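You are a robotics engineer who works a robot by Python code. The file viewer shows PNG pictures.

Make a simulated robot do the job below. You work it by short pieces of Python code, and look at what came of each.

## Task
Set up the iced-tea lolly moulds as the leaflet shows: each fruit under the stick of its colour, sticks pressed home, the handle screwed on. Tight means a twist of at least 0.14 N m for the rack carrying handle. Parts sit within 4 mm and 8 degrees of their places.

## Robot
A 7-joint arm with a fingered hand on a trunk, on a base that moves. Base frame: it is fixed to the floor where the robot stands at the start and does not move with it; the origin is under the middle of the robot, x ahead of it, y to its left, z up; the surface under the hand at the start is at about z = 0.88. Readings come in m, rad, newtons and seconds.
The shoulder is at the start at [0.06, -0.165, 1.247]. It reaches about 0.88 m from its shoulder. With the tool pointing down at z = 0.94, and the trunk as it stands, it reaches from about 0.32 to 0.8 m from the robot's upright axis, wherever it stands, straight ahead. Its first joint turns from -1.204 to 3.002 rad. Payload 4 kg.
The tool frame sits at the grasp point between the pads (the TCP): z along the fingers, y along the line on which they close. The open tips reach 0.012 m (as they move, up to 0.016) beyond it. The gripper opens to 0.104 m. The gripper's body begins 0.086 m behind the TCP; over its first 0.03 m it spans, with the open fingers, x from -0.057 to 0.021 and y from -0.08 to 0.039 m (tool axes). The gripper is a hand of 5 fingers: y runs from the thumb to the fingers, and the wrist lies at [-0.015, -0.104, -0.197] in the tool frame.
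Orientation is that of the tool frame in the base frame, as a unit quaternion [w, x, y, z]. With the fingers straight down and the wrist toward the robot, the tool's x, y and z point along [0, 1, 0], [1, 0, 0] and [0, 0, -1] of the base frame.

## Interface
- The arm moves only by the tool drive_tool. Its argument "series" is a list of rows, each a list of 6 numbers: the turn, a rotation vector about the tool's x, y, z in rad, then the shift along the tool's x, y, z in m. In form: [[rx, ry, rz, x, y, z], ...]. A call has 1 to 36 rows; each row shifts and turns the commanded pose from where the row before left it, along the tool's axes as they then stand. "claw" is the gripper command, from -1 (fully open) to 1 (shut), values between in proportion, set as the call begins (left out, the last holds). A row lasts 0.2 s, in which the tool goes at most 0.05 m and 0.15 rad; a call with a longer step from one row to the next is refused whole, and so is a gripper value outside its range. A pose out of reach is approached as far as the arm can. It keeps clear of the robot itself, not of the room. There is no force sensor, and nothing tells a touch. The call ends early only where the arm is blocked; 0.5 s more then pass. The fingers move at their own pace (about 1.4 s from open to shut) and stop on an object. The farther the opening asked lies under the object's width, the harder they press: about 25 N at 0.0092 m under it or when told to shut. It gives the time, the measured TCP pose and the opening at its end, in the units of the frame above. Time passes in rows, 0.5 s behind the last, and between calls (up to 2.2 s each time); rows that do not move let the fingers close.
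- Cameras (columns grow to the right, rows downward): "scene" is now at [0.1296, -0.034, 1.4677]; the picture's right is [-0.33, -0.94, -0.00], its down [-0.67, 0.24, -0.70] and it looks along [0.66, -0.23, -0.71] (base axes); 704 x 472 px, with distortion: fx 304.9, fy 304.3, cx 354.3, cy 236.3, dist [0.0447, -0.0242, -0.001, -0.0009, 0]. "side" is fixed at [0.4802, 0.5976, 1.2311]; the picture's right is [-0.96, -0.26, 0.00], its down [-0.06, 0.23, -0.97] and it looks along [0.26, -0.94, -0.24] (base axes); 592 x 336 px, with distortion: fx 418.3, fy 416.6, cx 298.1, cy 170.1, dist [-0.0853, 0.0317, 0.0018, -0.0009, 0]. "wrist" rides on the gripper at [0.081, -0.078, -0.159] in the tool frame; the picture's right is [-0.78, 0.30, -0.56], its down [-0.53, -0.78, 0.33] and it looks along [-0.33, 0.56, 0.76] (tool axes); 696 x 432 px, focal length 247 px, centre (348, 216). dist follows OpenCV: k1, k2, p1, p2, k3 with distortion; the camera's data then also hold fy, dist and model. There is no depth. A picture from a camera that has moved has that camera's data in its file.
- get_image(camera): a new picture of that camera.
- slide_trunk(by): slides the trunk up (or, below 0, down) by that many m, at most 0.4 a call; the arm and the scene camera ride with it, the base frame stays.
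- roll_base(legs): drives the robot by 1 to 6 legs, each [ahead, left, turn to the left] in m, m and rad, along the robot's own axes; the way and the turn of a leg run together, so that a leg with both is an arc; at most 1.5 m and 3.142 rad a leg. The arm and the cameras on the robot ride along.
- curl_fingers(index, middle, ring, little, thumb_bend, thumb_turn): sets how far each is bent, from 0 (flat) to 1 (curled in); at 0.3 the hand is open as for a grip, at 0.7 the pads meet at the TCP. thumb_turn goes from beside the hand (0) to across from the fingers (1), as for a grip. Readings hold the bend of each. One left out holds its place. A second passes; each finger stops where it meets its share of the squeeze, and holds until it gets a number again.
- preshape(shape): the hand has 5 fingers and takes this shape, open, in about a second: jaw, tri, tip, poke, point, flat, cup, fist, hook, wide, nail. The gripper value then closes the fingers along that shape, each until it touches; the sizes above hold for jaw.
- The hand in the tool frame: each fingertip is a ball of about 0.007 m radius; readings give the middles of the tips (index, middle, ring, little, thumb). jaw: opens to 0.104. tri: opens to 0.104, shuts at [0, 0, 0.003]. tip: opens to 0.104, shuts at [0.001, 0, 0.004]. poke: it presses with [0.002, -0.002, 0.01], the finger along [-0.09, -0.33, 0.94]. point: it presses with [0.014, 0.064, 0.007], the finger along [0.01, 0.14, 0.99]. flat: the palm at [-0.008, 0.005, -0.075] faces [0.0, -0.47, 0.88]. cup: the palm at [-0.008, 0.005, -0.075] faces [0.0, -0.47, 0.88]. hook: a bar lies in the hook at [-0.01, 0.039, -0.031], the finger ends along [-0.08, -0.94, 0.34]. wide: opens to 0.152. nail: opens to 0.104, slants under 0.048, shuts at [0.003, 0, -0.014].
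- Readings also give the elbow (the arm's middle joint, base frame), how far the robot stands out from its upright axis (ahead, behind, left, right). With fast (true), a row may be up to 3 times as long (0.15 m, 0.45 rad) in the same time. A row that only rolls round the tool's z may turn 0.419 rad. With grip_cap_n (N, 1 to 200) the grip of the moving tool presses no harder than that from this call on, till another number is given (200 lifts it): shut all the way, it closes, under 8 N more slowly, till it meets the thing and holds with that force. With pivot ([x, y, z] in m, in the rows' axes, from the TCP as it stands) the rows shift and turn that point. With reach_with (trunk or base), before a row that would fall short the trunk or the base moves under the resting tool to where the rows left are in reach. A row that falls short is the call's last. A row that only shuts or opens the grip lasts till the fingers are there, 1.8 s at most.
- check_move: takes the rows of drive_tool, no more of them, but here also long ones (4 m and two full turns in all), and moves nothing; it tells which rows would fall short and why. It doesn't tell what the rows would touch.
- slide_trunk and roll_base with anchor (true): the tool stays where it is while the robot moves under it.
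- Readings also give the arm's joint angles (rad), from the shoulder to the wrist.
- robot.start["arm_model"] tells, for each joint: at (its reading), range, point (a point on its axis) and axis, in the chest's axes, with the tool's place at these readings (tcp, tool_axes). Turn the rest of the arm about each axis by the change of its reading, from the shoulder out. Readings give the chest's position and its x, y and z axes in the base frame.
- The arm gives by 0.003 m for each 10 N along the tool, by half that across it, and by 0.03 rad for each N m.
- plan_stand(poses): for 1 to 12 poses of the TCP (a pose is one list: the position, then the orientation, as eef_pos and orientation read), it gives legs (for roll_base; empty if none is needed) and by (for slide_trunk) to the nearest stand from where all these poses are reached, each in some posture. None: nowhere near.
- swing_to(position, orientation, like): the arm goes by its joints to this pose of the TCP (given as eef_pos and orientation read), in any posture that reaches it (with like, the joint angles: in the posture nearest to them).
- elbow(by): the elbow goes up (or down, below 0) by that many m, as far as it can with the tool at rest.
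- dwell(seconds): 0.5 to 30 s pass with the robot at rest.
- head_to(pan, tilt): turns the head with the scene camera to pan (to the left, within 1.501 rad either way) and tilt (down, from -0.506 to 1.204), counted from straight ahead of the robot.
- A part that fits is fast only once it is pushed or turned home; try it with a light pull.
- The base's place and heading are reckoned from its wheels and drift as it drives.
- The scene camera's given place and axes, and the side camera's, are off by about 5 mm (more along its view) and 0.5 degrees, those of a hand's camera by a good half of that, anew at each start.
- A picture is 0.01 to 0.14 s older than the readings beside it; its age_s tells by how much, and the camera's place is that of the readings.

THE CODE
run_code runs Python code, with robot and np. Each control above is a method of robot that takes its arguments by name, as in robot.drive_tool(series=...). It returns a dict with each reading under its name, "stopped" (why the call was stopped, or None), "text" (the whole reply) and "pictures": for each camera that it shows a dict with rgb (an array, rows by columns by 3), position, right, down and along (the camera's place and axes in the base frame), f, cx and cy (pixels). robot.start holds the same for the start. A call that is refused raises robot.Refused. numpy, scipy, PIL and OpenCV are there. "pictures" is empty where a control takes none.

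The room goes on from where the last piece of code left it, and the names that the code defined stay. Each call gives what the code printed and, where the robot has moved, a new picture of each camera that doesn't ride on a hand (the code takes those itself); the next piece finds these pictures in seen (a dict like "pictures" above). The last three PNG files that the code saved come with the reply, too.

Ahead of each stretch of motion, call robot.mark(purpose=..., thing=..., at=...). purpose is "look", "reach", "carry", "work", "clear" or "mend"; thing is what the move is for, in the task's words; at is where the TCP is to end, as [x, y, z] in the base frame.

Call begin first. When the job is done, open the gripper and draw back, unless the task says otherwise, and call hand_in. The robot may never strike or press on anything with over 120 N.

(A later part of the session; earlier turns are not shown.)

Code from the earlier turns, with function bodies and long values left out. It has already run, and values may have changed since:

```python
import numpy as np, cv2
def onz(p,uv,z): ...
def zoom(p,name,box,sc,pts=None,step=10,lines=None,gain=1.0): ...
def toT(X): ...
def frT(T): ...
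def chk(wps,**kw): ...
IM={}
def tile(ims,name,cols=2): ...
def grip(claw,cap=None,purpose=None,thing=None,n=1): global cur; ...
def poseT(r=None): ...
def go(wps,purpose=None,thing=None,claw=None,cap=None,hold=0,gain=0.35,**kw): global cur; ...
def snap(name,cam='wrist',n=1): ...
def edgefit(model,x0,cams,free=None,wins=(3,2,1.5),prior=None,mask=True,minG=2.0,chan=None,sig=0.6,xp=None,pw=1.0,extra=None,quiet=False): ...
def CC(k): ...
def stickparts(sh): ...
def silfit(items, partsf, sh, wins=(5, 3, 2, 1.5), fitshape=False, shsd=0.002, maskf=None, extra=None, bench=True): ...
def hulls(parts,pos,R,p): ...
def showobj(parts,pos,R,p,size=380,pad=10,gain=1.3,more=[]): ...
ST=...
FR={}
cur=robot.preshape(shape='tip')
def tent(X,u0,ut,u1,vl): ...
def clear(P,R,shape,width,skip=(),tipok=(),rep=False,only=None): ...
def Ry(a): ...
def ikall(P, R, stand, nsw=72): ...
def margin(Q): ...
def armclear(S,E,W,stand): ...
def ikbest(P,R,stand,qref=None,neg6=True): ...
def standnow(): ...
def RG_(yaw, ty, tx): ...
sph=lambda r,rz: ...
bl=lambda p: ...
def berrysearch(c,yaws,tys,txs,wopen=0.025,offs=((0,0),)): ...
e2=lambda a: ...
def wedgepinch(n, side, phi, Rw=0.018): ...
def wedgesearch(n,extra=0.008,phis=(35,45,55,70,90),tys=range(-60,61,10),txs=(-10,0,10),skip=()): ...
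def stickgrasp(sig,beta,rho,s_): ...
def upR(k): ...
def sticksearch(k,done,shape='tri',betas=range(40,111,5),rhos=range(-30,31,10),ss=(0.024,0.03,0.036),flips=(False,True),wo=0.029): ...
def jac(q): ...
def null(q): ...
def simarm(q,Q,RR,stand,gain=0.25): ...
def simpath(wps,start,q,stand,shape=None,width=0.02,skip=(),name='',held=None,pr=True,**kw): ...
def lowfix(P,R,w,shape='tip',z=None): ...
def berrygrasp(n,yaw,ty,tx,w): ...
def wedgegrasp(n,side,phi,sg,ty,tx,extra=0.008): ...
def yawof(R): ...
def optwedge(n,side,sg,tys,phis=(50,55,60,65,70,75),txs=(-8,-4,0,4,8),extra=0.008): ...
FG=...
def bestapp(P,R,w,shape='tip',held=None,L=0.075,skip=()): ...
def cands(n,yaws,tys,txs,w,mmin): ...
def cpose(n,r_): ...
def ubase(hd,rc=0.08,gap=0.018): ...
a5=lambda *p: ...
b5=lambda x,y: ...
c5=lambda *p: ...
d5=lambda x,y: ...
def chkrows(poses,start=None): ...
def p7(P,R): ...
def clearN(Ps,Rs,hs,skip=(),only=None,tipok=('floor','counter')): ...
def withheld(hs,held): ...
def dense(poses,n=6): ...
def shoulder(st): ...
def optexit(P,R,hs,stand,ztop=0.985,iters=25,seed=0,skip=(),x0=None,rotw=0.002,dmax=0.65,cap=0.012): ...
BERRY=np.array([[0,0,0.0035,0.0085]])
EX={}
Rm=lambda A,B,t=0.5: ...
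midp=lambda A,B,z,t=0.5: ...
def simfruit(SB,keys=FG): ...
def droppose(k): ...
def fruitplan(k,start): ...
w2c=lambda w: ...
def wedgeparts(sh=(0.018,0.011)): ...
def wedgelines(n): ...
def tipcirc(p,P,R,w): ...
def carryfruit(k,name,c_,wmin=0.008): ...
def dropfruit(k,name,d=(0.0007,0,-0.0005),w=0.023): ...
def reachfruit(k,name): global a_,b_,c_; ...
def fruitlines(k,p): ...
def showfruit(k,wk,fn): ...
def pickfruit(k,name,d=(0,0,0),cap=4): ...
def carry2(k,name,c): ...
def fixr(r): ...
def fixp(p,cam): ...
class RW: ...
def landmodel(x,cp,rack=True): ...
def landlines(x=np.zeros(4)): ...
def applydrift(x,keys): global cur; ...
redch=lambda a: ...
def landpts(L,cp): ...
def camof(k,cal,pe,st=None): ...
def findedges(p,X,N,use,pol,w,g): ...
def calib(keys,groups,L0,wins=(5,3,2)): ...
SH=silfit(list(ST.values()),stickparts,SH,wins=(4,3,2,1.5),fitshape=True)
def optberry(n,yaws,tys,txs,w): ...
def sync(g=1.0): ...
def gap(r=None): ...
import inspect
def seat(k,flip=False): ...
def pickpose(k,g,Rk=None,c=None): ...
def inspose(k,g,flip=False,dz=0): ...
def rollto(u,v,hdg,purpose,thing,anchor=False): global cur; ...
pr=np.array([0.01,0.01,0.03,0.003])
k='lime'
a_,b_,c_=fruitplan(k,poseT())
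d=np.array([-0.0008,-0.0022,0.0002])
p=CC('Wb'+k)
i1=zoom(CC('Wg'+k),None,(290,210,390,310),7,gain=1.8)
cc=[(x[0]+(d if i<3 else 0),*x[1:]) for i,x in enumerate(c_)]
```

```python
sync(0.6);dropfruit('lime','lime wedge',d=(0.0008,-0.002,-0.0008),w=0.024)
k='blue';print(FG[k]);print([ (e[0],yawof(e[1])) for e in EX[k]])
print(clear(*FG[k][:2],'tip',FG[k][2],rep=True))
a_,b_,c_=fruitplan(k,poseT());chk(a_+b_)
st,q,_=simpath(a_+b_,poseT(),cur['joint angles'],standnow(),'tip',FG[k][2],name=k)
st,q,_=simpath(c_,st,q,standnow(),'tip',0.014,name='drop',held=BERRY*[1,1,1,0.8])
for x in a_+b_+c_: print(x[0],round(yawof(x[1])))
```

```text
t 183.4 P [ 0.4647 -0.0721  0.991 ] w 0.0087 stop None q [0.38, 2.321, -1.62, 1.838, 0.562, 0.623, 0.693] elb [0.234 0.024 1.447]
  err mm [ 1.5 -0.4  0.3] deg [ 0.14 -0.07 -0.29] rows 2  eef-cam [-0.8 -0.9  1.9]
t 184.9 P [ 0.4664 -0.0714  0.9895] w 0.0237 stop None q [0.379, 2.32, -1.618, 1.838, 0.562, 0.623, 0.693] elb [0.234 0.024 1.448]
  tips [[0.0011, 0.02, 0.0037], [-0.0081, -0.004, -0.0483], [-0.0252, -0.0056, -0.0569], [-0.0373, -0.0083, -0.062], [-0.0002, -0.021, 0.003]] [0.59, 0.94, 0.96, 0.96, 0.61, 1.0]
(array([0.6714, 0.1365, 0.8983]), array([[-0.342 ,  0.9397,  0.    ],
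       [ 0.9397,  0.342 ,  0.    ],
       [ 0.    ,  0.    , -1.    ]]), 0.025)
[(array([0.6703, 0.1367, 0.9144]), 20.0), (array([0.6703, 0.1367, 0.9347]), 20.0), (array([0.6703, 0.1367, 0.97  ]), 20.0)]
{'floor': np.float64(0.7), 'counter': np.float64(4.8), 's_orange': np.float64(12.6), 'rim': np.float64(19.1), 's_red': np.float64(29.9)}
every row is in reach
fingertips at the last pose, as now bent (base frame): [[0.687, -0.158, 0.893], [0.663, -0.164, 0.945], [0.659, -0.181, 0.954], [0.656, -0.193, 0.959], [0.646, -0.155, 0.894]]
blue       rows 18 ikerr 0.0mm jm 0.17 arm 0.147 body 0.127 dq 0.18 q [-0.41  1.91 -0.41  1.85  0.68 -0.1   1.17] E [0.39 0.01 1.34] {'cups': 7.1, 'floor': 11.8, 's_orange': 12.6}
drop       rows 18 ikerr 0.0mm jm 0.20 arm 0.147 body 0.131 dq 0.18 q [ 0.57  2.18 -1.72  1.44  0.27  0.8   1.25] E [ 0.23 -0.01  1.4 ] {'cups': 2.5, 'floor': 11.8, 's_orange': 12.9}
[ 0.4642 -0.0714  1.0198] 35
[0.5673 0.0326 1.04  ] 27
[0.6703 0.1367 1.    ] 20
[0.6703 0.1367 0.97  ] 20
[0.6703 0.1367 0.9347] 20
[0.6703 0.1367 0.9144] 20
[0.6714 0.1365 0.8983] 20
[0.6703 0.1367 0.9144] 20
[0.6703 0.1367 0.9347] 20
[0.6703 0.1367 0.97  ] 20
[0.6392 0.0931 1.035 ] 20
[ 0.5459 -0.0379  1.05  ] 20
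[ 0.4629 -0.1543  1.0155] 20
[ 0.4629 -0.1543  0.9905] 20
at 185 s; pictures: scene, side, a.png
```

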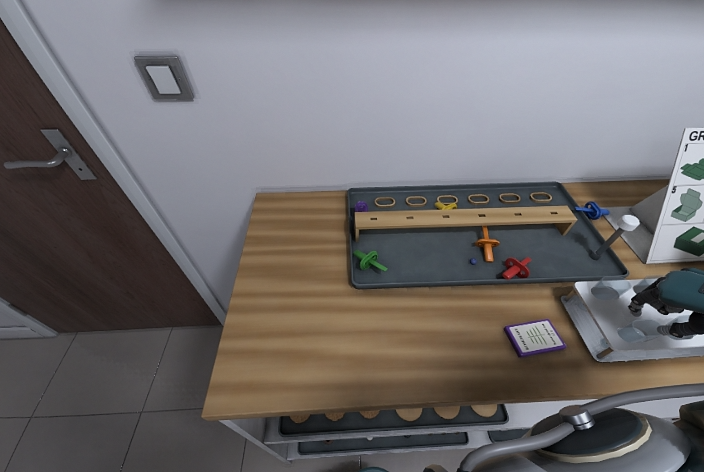

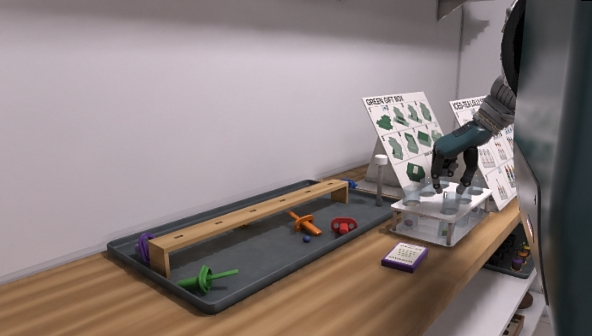

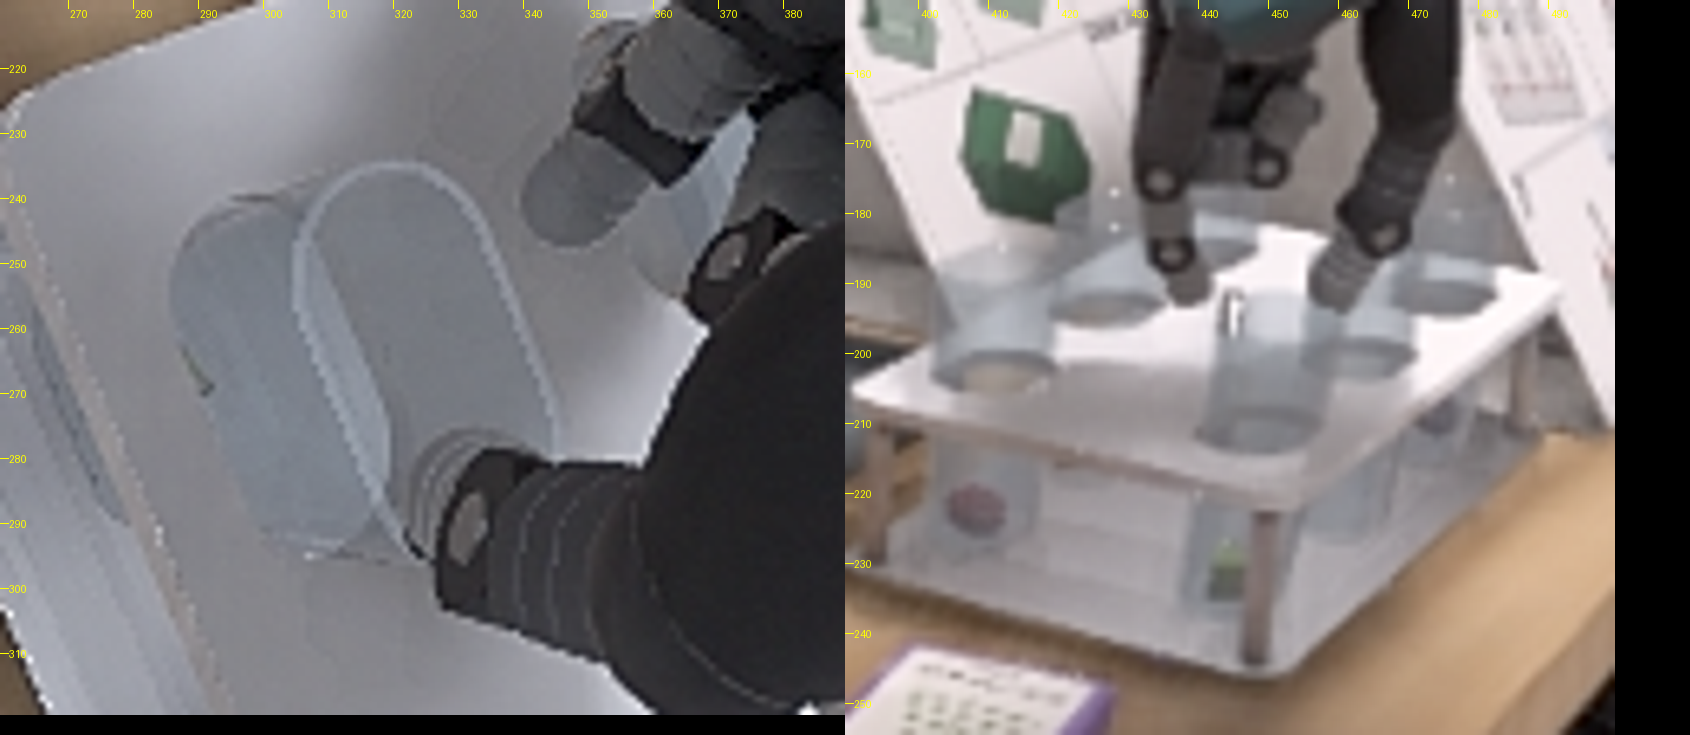

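```python
sync(0.6)
a_,b_,c_=fruitplan(k,poseT())
a_=a_[:2]+[(np.array([0.662,0.128,0.99]),FG[k][1]),(EX[k][1][0]+[0,0,0.005],FG[k][1],0.03)]
b_=b_[1:]
simpath(a_+b_,poseT(),cur['joint angles'],standnow(),'tip',FG[k][2],name=k)
go(a_,'reach','blueberry',claw=w2c(FG[k][2]-0.001));snap('Wa'+k);showfruit(k,'Wa'+k,'b.png')
x=edgefit(landmodel,np.zeros(4),[CC('Wa'+k)],free=[0,1,2],wins=(4,2.5,1.5),chan=redch,prior=pr);print(x*1000)
zoom(CC('Wa'+k),'a.png',(0,0,696,432),1.8,lines=landlines()[:6],gain=1.3,step=50)
```

```text
blue       rows 17 ikerr 0.0mm jm 0.17 arm 0.147 body 0.128 dq 0.17 q [-0.42  1.91 -0.41  1.85  0.67 -0.1   1.18] E [0.39 0.01 1.34] {'cups': 6.9, 'floor': 11.8, 's_orange': 12.6}
t 187.9 P [0.6697 0.1365 0.9382] w 0.0235 stop None q [-0.288, 2.047, -0.52, 1.923, 0.787, -0.07, 1.147] elb [0.382 0.022 1.387]
  err mm [-0.3  0.7 -1.9] deg [-0.16  0.02  0.16] rows 12  eef-cam [-0.6 -1.7  0.7]
n [28] med 0.21
[-1.466  -1.8688 -9.7057  0.    ]
at 188 s; pictures: scene, side, b.png, a.png
```

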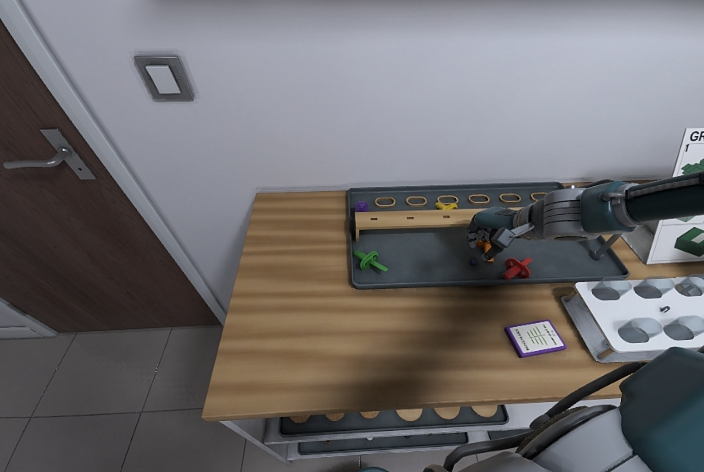

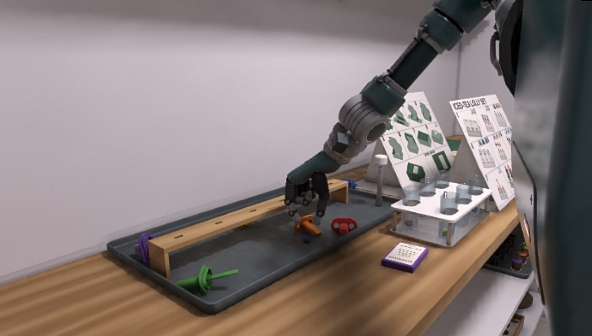

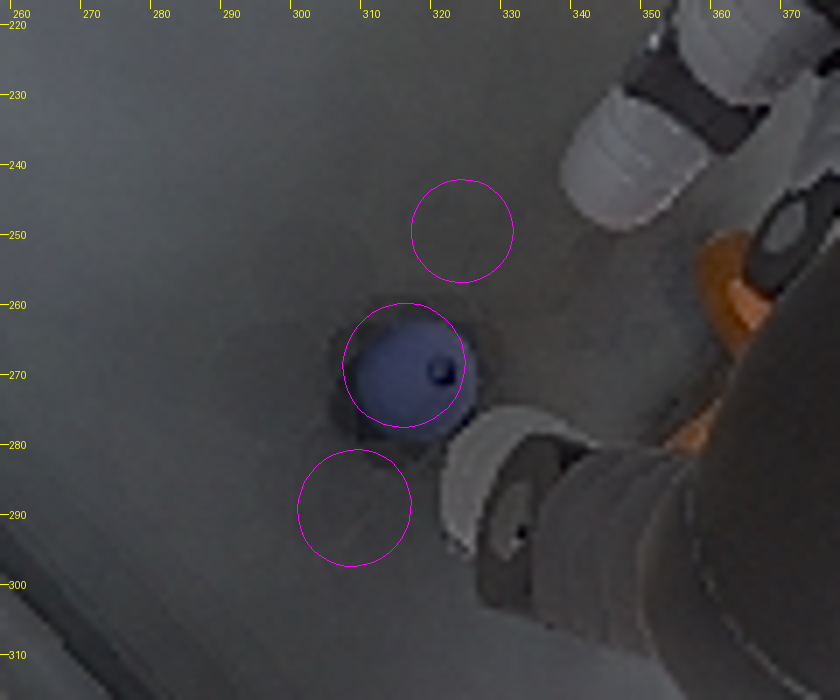

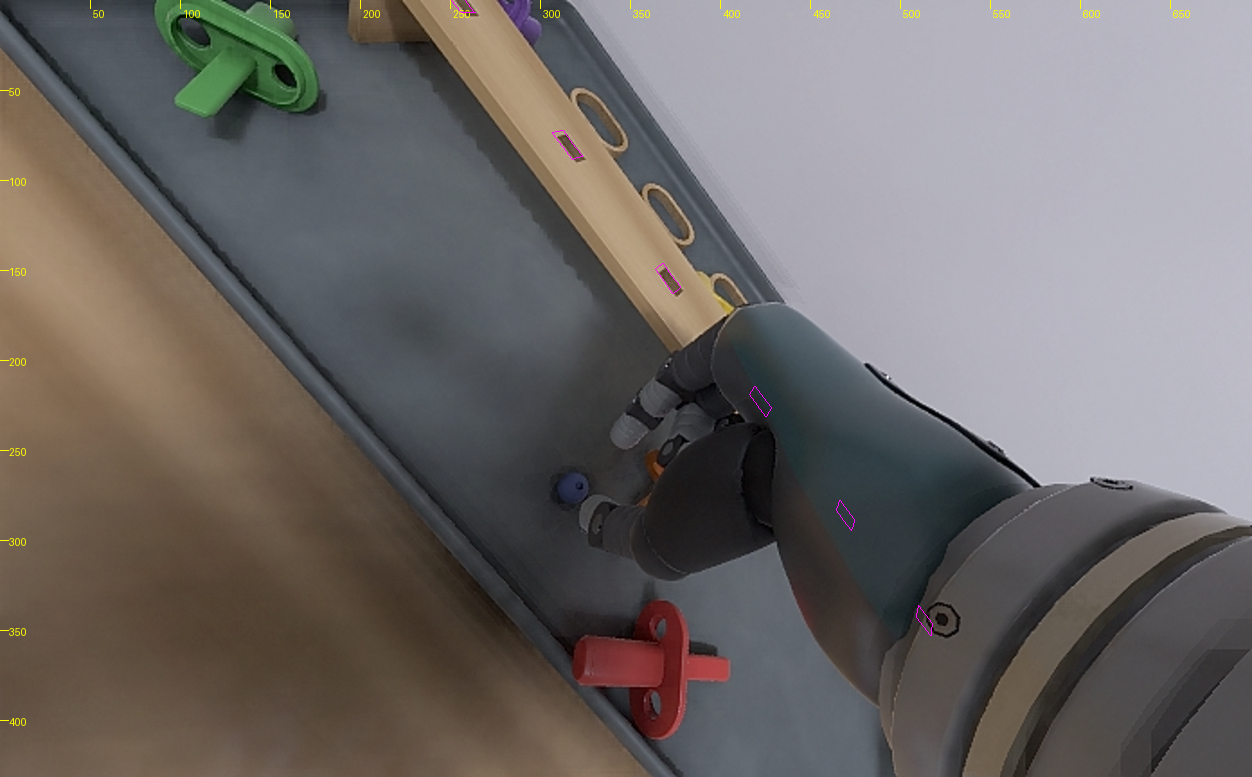

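```python
ks=['Wx2','Sx2','Wf3black','Walime','Wclime','Wf2lime','Wf3lime','Wablue']
for n in ks:
    x=edgefit(landmodel,np.zeros(4),[CC(n)],free=[0,1,2],wins=(4,2.5,1.5),chan=redch,prior=pr*[1,1,0.1,1]);print(n,(x*1000).round(1))
x=edgefit(landmodel,np.zeros(4),[CC(n) for n in ks[2:]],free=[0,1,2],wins=(4,2.5,1.5),chan=redch,prior=pr);print('all',(x*1000).round(1))
print(toT(onz(CC('Wablue'),(317.8,271),0.8935))-FR['blue'])
```

```text
n [67] med 0.16
Wx2 [ 0.1 -0.3 -0.5  0. ]
n [96] med 0.18
Sx2 [-0.3  0.9 -0.4  0. ]
n [18] med 0.2
Wf3black [-2.4  0.8 -0.3  0. ]
n [33] med 0.24
Walime [-3.4 -2.4 -0.3  0. ]
n [35] med 0.34
Wclime [-0.3 -0.9 -2.   0. ]
n [82] med 0.17
Wf2lime [-2.3 -1.5 -1.5  0. ]
n [80] med 0.16
Wf3lime [-0.5 -1.8 -0.7  0. ]
n [28] med 0.24
Wablue [ 0.6 -2.7 -0.4  0. ]
n [15, 31, 27, 81, 79, 29] med 0.33
all [-0.2 -2.1 -4.5  0. ]
[-0.0007 -0.0024  0.0007]
at 188 s; pictures: none, as the robot has not moved
```

```python
sync(0.5)
applydrift(np.array([-0.0004,-0.0021,-0.003]),ks[2:])
print(toT(onz(CC('Wablue'),(317.8,271),0.8935))-FR['blue'])
d=np.array([-0.0005,-0.0003,0.0003])
go([(x[0]+d,*x[1:]) for x in b_],'reach','blueberry');snap('Wb'+k)
p=CC('Wb'+k);zoom(p,'b.png',(280,200,400,310),7,lines=fruitlines(k,p)+tipcirc(p,FG[k][0]+d,*FG[k][1:]),gain=1.8)
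```

```text
[-0.0007 -0.0004  0.0007]
t 189.7 P [0.6729 0.1344 0.8989] w 0.0235 stop None q [-0.368, 1.911, -0.44, 1.866, 0.738, -0.12, 1.098] elb [0.383 0.003 1.338]
  err mm [ 1.5 -1.9 -0. ] deg [-0.17 -0.03  0.19] rows 6  eef-cam [1.  0.2 0.6]
at 190 s; pictures: scene, side, b.png
```

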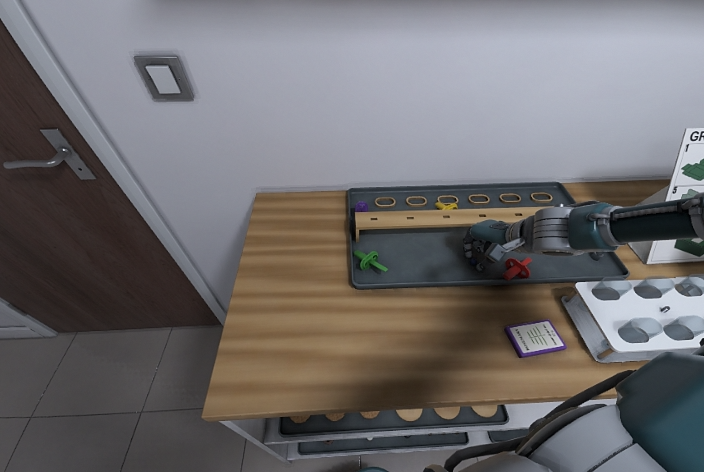

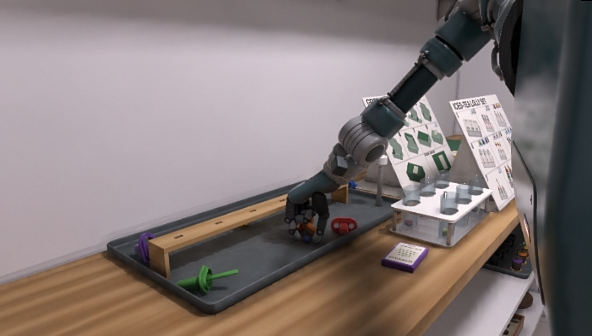

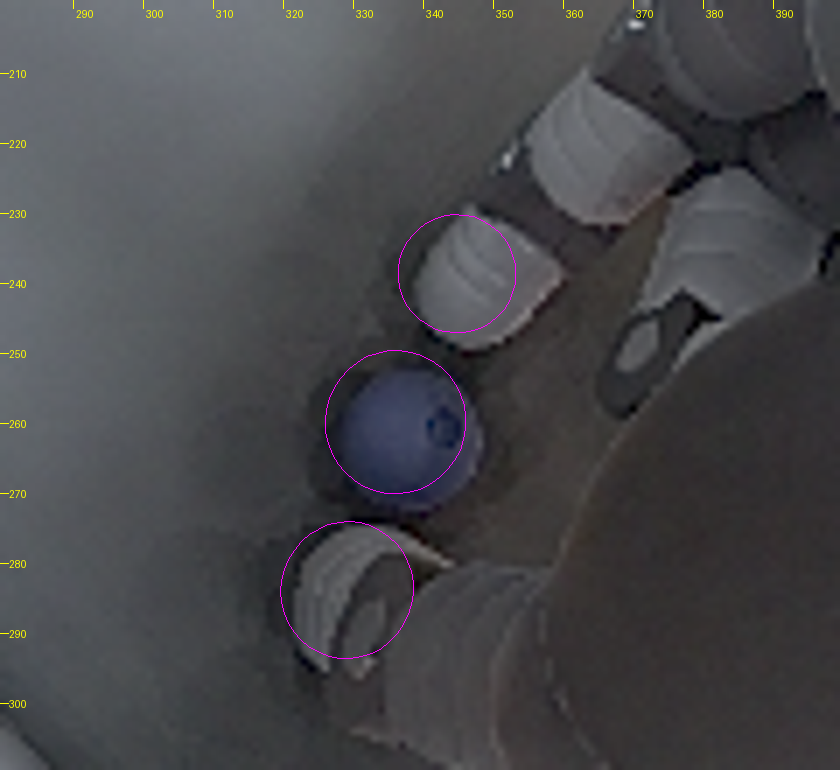

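```python
grip(1,4,'reach','blueberry');snap('Wg'+k);print('gap',gap())
zoom(CC('Wg'+k),'b.png',(290,210,390,310),7,gain=1.8)
if gap()>0.0115:
    cc=[(c_[0][0]+d,*c_[0][1:]),(np.array([0.665,0.13,0.97]),c_[0][1],0.035)]+c_[3:]
    simpath(cc,poseT(),cur['joint angles'],standnow(),'tip',0.014,name='drop',held=BERRY*[1,1,1,0.8])
    carry2(k,'blueberry',cc);print(gap())
```

```text
t 190.4 P [0.6714 0.1351 0.8994] w 0.0074 stop None q [-0.367, 1.911, -0.442, 1.866, 0.738, -0.119, 1.098] elb [0.383 0.003 1.338]
  tips [[0.0004, 0.0123, 0.0053], [-0.0081, -0.004, -0.0483], [-0.0254, -0.0069, -0.0546], [-0.0356, -0.0086, -0.0624], [-0.0003, -0.0147, 0.0039]] [0.63, 0.93, 0.95, 0.96, 0.67, 1.0]
gap 0.0127
drop       rows 18 ikerr 0.0mm jm 0.19 arm 0.147 body 0.131 dq 0.18 q [ 0.58  2.18 -1.73  1.43  0.27  0.81  1.24] E [ 0.23 -0.01  1.4 ] {'cups': 2.5, 'floor': 12.1, 's_orange': 12.7}
t 194.3 P [ 0.4598 -0.1565  0.9951] w 0.0029 stop None q [0.216, 2.187, -1.665, 1.471, 0.668, 0.892, 0.993] elb [0.284 0.011 1.424]
  err mm [-2.5 -2.1  0.3] deg [ 0.04  0.01 -0.26] rows 17  eef-cam [-1.2 -0.3  0.6]
[[0.0007, 0.0116, 0.0055], [-0.0089, -0.0034, -0.0545], [-0.0246, -0.006, -0.0619], [-0.0357, -0.0058, -0.0682], [-0.0001, -0.0132, 0.0042]]
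0.0105
at 194 s; pictures: scene, side, b.png, a.png
```

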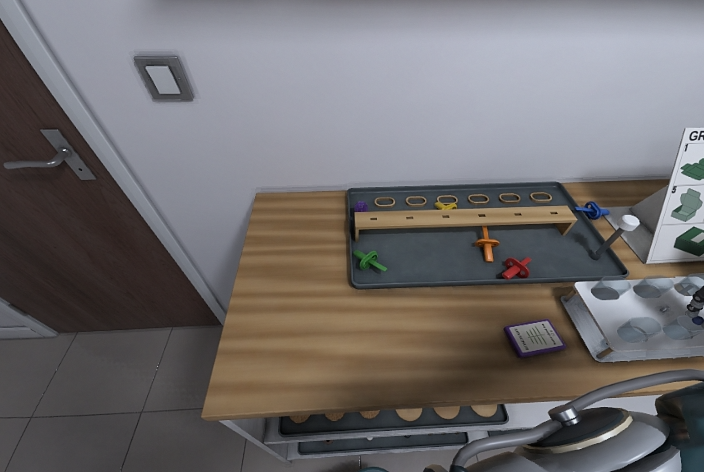

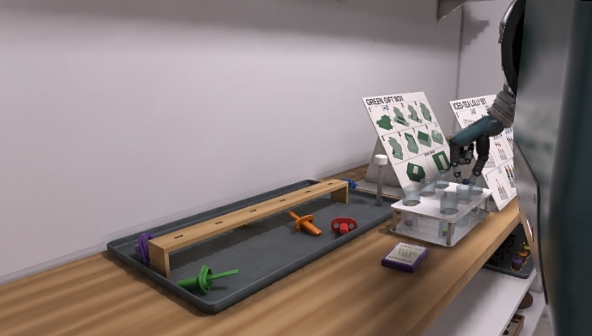

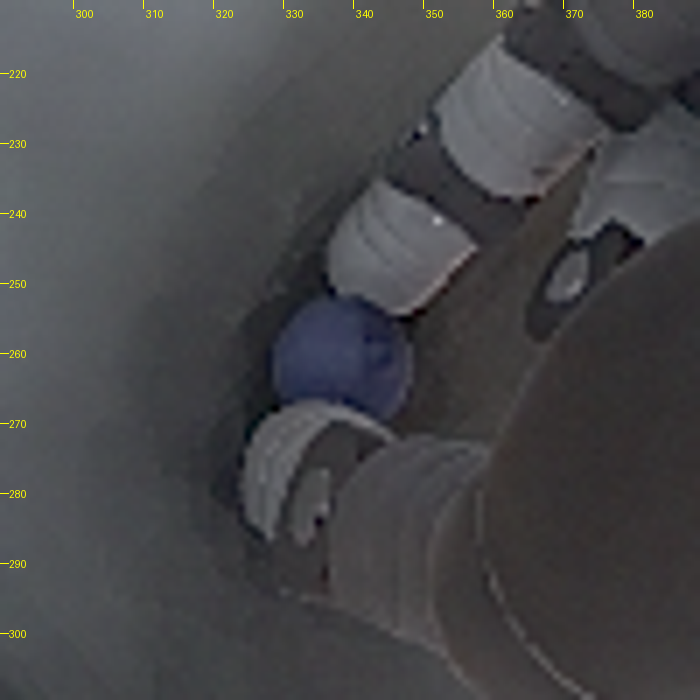

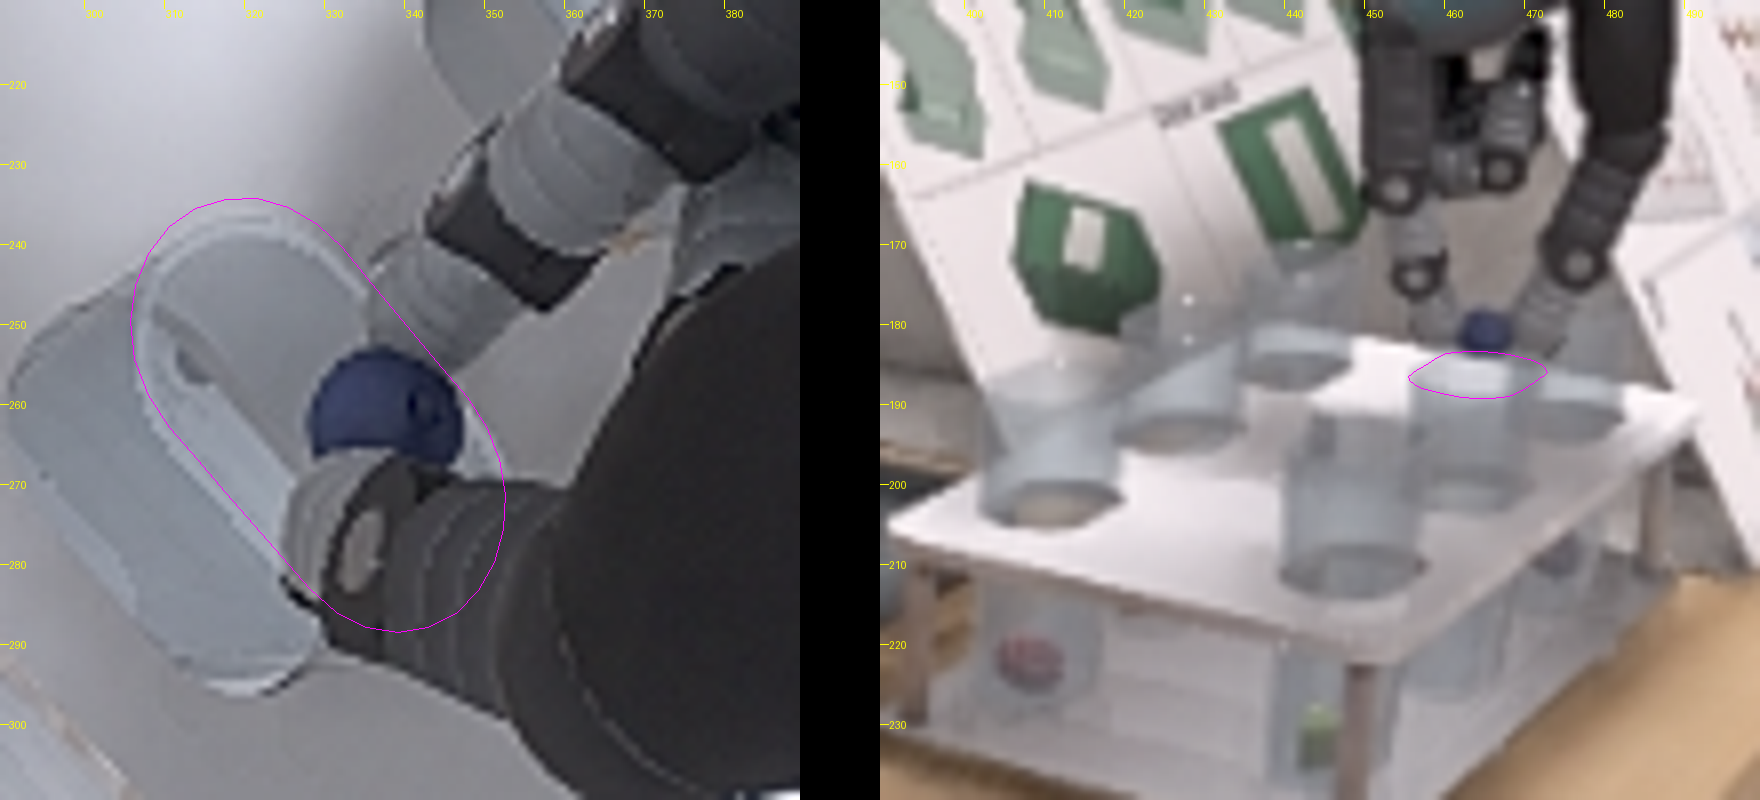

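```python
sync(0.6);dropfruit('blue','blueberry',d=(0.001,0.0,-0.0005),w=0.024)
```

```text
t 195.0 P [ 0.4644 -0.1539  0.9904] w 0.0029 stop None q [0.215, 2.175, -1.656, 1.468, 0.663, 0.887, 0.991] elb [0.285 0.005 1.419]
  err mm [0.7 0.4 0.6] deg [ 0.08 -0.01  0.19] rows 2  eef-cam [-0.3 -0.1 -0.4]
t 196.5 P [ 0.4645 -0.1538  0.9905] w 0.0245 stop None q [0.215, 2.175, -1.656, 1.468, 0.663, 0.887, 0.991] elb [0.285 0.005 1.419]
  tips [[-0.0002, 0.0207, 0.004], [-0.0093, -0.0025, -0.0504], [-0.0255, -0.0086, -0.0568], [-0.0367, -0.0082, -0.0622], [0.0002, -0.0195, 0.0029]] [0.59, 0.95, 0.96, 0.97, 0.6, 1.0]
at 197 s; pictures: scene, side, a.png
```

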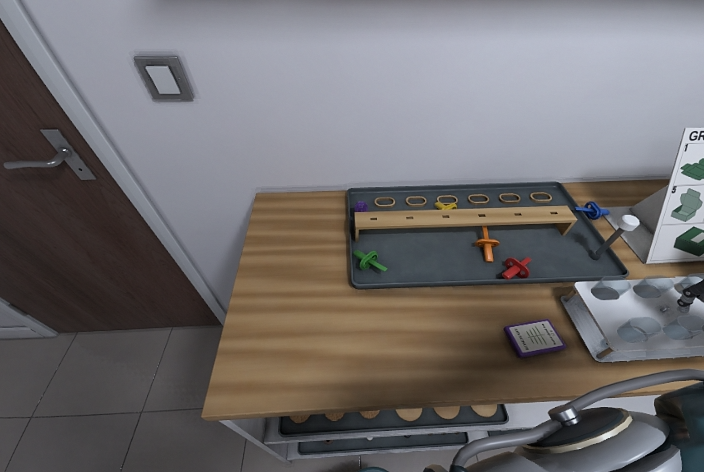

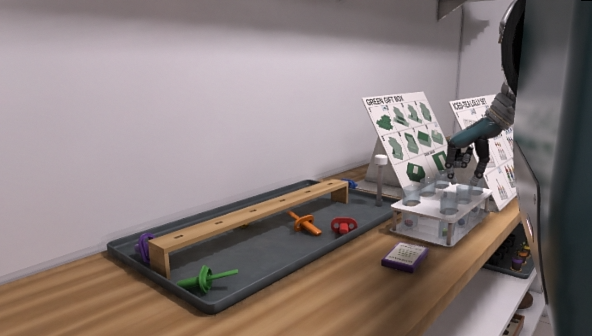

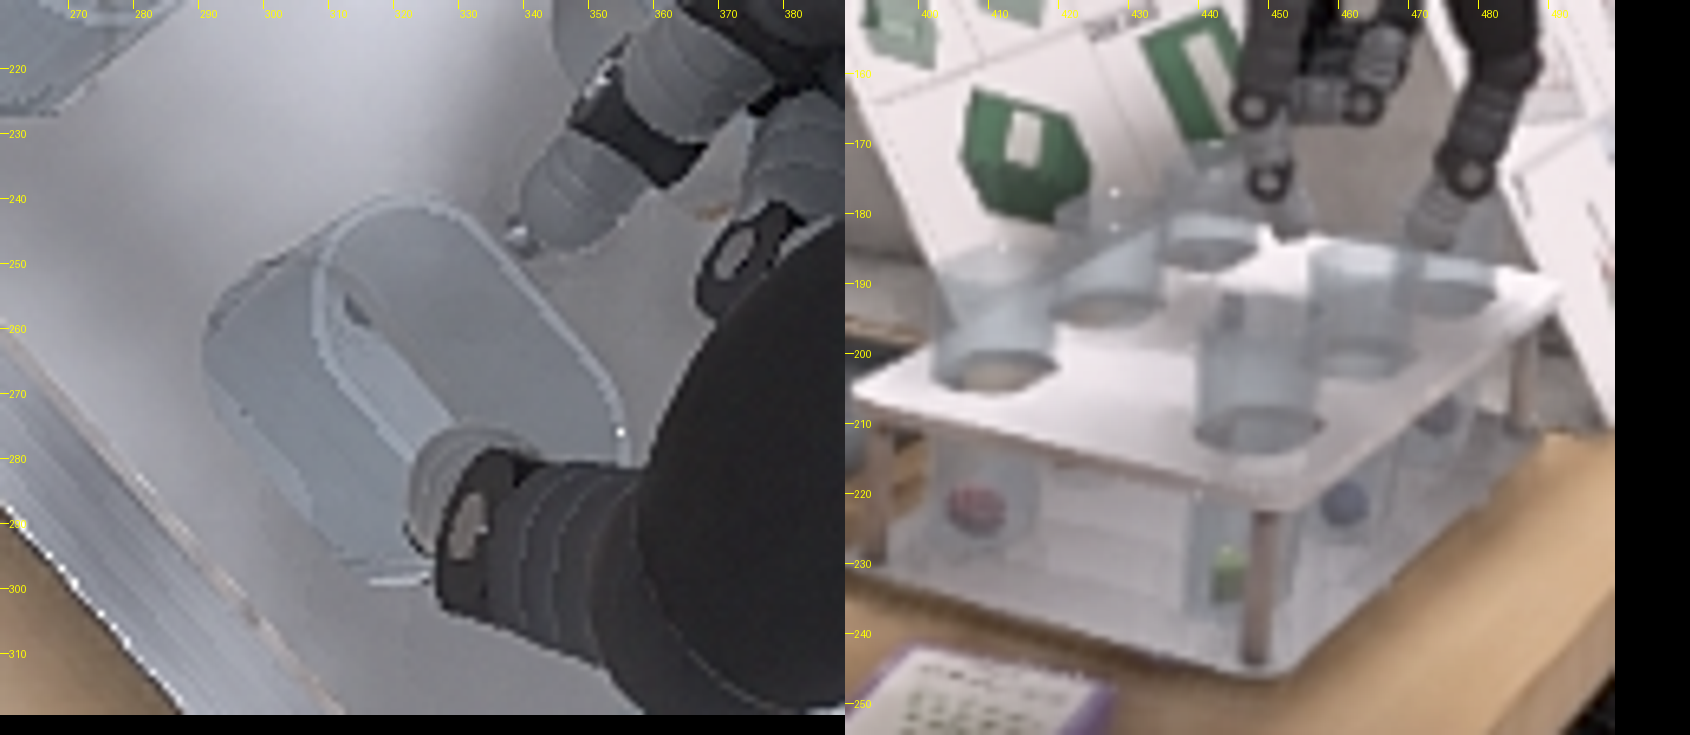

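```python
print(list(IM.keys()))
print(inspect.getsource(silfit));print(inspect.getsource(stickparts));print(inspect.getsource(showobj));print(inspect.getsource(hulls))
print({k_:ST[k_][2:] for k_ in ST})
import os;print(os.listdir('.'))
```

```text
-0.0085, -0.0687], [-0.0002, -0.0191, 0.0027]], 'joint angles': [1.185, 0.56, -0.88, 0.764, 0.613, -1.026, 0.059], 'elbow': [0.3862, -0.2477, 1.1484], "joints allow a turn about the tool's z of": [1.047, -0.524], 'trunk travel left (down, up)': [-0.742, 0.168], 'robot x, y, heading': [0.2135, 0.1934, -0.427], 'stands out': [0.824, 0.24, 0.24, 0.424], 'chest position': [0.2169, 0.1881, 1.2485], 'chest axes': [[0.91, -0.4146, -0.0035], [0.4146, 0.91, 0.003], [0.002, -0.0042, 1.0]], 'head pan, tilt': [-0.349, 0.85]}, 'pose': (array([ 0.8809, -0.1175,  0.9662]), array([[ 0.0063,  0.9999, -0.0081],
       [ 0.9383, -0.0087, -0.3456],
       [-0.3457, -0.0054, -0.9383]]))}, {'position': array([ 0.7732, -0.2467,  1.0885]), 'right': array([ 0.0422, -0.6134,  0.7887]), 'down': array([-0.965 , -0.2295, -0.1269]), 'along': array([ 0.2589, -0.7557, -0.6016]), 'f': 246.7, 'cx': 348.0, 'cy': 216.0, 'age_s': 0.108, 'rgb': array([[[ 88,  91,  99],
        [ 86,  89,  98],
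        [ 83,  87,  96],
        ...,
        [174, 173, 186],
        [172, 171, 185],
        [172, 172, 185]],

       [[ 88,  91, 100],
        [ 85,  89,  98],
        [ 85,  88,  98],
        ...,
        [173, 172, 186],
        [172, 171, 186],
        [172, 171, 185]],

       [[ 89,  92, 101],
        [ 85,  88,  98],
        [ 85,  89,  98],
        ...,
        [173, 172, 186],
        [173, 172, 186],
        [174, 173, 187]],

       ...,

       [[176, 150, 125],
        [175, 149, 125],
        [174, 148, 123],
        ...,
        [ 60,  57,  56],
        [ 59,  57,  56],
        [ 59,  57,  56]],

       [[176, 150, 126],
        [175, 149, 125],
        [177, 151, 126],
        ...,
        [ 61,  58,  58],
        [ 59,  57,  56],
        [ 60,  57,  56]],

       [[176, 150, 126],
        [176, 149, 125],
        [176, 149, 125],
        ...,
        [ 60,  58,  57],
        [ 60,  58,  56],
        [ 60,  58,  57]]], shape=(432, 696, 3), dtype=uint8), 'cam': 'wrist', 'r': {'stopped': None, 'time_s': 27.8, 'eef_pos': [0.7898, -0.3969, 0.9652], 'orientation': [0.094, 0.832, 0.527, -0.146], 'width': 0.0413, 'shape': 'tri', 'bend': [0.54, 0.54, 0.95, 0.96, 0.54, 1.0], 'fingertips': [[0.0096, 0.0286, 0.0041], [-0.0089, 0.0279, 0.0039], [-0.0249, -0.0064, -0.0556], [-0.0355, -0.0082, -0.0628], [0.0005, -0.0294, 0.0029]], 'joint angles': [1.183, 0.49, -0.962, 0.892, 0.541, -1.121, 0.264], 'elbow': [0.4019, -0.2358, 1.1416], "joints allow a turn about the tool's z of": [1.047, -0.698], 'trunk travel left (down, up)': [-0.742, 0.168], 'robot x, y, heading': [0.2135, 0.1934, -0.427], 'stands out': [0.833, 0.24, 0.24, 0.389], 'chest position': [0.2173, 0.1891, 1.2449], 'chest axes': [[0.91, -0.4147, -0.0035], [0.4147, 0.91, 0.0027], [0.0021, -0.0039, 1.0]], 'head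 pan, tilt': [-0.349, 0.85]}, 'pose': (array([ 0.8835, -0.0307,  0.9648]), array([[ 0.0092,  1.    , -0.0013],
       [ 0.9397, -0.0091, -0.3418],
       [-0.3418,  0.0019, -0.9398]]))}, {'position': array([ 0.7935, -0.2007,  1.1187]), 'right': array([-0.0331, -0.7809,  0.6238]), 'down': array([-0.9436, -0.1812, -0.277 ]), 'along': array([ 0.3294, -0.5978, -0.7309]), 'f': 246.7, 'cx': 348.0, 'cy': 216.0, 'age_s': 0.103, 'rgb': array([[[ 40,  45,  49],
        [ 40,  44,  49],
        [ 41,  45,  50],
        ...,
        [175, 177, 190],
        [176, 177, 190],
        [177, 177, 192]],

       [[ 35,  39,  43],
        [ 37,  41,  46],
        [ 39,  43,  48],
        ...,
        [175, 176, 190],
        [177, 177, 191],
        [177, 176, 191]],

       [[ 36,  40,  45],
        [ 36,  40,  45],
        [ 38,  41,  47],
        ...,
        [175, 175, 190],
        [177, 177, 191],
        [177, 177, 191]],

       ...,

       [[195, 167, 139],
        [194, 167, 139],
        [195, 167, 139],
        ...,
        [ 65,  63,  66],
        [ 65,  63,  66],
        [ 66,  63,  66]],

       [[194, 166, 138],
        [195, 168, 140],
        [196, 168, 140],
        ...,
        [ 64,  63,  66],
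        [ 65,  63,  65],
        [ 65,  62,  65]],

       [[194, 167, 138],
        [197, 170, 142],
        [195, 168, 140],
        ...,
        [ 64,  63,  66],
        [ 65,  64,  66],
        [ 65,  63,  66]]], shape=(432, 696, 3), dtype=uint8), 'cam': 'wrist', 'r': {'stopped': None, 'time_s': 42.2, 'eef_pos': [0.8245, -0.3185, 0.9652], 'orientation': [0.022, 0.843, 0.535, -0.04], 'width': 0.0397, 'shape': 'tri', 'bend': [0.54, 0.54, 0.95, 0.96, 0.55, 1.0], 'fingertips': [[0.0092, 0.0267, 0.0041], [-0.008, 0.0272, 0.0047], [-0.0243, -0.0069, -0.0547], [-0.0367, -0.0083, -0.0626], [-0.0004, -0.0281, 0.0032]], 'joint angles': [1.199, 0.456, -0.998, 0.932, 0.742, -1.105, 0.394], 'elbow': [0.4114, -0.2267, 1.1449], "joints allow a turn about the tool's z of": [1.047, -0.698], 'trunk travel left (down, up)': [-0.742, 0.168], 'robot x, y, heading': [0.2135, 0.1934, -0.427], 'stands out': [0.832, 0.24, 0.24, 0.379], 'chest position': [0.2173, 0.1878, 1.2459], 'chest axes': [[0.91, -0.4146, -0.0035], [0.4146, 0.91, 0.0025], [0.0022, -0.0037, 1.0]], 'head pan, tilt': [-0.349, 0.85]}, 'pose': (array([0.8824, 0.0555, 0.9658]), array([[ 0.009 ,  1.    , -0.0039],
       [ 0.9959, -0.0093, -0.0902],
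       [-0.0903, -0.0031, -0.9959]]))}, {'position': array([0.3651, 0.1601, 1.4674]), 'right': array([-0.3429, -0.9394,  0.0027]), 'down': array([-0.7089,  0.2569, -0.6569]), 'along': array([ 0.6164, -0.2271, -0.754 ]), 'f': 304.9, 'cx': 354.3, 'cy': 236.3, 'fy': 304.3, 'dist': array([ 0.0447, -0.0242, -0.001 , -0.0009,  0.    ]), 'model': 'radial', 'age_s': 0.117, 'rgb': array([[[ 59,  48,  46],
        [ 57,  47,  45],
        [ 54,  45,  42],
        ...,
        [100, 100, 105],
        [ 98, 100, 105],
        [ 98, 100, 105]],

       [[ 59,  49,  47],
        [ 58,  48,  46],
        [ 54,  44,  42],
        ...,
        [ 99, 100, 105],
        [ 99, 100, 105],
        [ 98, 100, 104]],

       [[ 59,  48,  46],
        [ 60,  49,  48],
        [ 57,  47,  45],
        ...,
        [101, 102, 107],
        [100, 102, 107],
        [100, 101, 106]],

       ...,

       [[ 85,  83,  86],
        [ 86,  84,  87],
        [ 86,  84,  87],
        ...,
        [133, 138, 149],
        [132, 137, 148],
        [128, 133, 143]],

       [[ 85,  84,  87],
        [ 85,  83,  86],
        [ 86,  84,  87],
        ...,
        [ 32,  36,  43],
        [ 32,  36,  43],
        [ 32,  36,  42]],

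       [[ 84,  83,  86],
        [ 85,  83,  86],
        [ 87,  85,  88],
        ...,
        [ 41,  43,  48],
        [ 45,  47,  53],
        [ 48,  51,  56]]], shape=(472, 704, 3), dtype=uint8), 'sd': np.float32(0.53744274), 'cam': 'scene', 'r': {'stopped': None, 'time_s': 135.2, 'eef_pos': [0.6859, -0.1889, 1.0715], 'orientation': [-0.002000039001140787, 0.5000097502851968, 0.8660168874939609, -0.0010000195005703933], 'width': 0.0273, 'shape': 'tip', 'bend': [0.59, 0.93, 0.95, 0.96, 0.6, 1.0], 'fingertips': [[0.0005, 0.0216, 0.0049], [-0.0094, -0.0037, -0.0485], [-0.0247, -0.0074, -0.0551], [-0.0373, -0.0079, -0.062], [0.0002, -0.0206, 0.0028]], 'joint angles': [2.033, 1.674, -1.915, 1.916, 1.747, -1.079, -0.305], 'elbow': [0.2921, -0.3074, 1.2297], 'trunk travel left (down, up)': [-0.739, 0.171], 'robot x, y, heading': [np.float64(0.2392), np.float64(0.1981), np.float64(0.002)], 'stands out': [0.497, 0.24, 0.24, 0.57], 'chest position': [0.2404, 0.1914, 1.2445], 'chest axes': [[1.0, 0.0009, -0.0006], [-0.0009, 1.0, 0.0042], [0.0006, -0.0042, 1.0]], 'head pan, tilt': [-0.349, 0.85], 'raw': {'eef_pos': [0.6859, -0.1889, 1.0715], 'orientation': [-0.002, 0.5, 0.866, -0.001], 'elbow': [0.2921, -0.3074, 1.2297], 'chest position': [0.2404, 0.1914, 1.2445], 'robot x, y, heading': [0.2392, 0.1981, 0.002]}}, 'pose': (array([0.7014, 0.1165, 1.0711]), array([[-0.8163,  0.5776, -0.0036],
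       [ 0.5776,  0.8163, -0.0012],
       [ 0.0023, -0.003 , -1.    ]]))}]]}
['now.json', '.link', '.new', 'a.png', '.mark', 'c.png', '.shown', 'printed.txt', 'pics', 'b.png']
at 197 s; pictures: none, as the robot has not moved
```

```python
tile([zoom(IM[n],None,(0,0,IM[n]['rgb'].shape[1],IM[n]['rgb'].shape[0]),0.8,step=100) for n in ('S0','S1')],'a.png')
parts=stickparts(SH)
ims=[showobj(parts,*ST['red'][:2],CC(n)) for n in('Wx2','Walime','Wablue','Sx2')]
tile(ims,'b.png')
ims=[showobj(parts,*ST['orange'][:2],CC(n)) for n in('Wx2','Walime','Sx2')]+[showobj(parts,*ST['green'][:2],CC('Wablue'))]
tile(ims,'c.png')
```

```text
at 197 s; pictures: a.png, b.png, c.png
```

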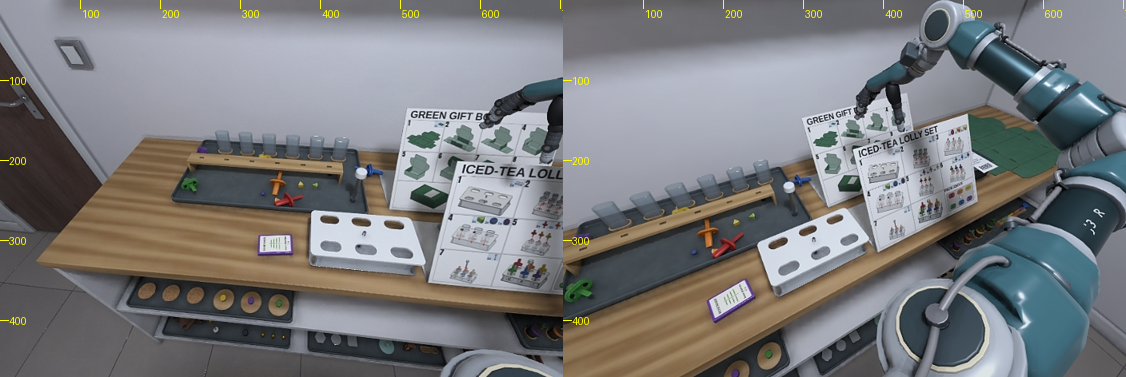

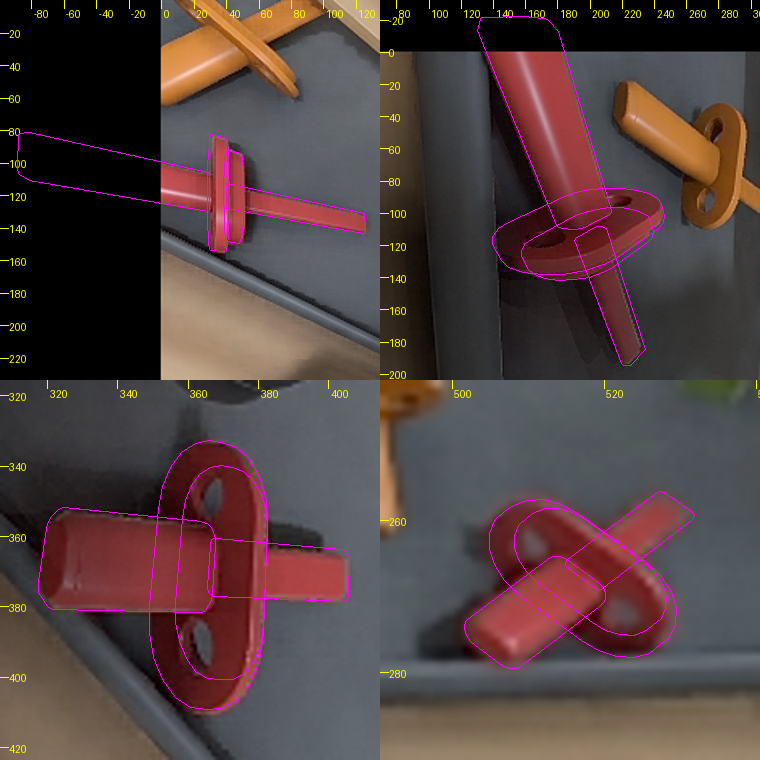

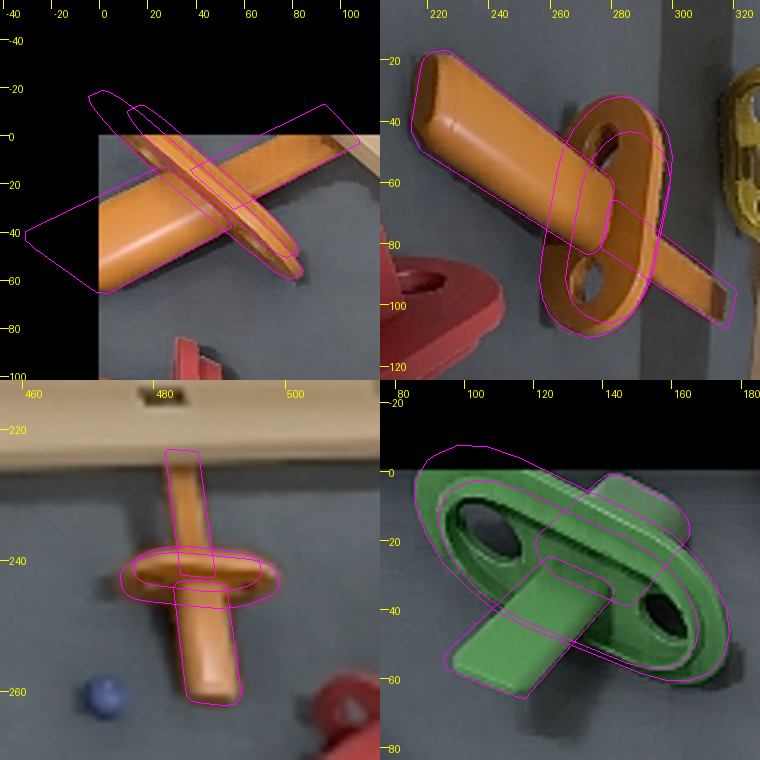

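```python
def best_by_beta(o,st=None,k=None,n=1):
    for sig in (1,-1):
      for b in np.unique(o[:,5]):
        r=o[(o[:,5]==b)&(o[:,4]==sig)]
        for x in r[np.argsort(-r[:,0])[:n]]:
            g=(sig,b,x[6],x[7]);s=''
            if st is not None: s='ik %.2f %.2f'%(ikbest(*pickpose(k,g),st,neg6=False)[0],ikbest(*inspose(k,g,x[8]),st,neg6=False)[0])
            print('sig %d beta %d rho %d s %.3f flip %d dz %.4f | pick %.1f ins %.1f own %.1f'%(sig,b,x[6],x[7],x[8],x[9],x[1]*1e3,x[2]*1e3,x[3]*1e3),s)
o=sticksearch('red',[],betas=range(45,86,5),rhos=range(-30,31,5),ss=(0.03,0.033,0.036,0.039),flips=(False,))
best_by_beta(o[o[:,4]==1],standnow(),'red',3)
```

```text
sig 1 beta 45 rho -15 s 0.036 flip 0 dz 0.0000 | pick 8.1 ins 21.5 own 12.5 ik 0.39 0.37
sig 1 beta 45 rho -10 s 0.039 flip 0 dz 0.0000 | pick 7.8 ins 24.5 own 13.0 ik 0.36 0.33
sig 1 beta 45 rho -15 s 0.033 flip 0 dz 0.0000 | pick 7.2 ins 18.5 own 12.5 ik 0.39 0.37
sig 1 beta 50 rho -15 s 0.036 flip 0 dz 0.0000 | pick 8.1 ins 21.0 own 12.6 ik 0.42 0.38
sig 1 beta 50 rho -20 s 0.033 flip 0 dz 0.0000 | pick 7.8 ins 18.0 own 12.6 ik 0.45 0.43
sig 1 beta 50 rho -10 s 0.039 flip 0 dz 0.0000 | pick 7.7 ins 24.0 own 13.1 ik 0.40 0.34
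sig 1 beta 55 rho -20 s 0.033 flip 0 dz 0.0000 | pick 8.8 ins 17.5 own 12.7 ik 0.50 0.45
sig 1 beta 55 rho -20 s 0.030 flip 0 dz 0.0000 | pick 8.2 ins 14.5 own 10.8 ik 0.50 0.45
sig 1 beta 55 rho -15 s 0.036 flip 0 dz 0.0000 | pick 8.1 ins 20.5 own 12.8 ik 0.46 0.40
sig 1 beta 60 rho -20 s 0.033 flip 0 dz 0.0000 | pick 8.9 ins 17.2 own 12.9 ik 0.50 0.47
sig 1 beta 60 rho -20 s 0.030 flip 0 dz 0.0000 | pick 8.2 ins 14.2 own 10.5 ik 0.50 0.48
sig 1 beta 60 rho -15 s 0.036 flip 0 dz 0.0000 | pick 8.1 ins 20.1 own 13.0 ik 0.50 0.42
sig 1 beta 65 rho -20 s 0.033 flip 0 dz 0.0000 | pick 8.9 ins 14.0 own 13.1 ik 0.50 0.48
sig 1 beta 65 rho -25 s 0.030 flip 0 dz 0.0000 | pick 8.3 ins 12.9 own 10.1 ik 0.50 0.50
sig 1 beta 65 rho -20 s 0.030 flip 0 dz 0.0000 | pick 8.2 ins 11.5 own 10.1 ik 0.50 0.50
sig 1 beta 70 rho -20 s 0.033 flip 0 dz 0.0000 | pick 8.9 ins 8.7 own 12.9 ik 0.50 0.50
sig 1 beta 70 rho -15 s 0.036 flip 0 dz 0.0000 | pick 8.2 ins 11.3 own 13.6 ik 0.50 0.47
sig 1 beta 70 rho -25 s 0.033 flip 0 dz 0.0000 | pick 8.1 ins 7.5 own 12.9 ik 0.50 0.50
sig 1 beta 75 rho -15 s 0.036 flip 0 dz 0.0000 | pick 8.1 ins 7.1 own 13.8 ik 0.50 0.50
sig 1 beta 75 rho -15 s 0.039 flip 0 dz 0.0000 | pick 6.7 ins 9.3 own 13.9 ik 0.50 0.49
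sig 1 beta 75 rho -20 s 0.039 flip 0 dz 0.0000 | pick 5.8 ins 6.7 own 13.9 ik 0.50 0.50
sig 1 beta 80 rho -15 s 0.039 flip 0 dz 0.0000 | pick 6.8 ins 1.1 own 14.2 ik 0.50 0.50
sig 1 beta 80 rho -20 s 0.039 flip 0 dz 0.0000 | pick 6.0 ins 0.2 own 14.2 ik 0.50 0.50
at 197 s; pictures: none, as the robot has not moved
```

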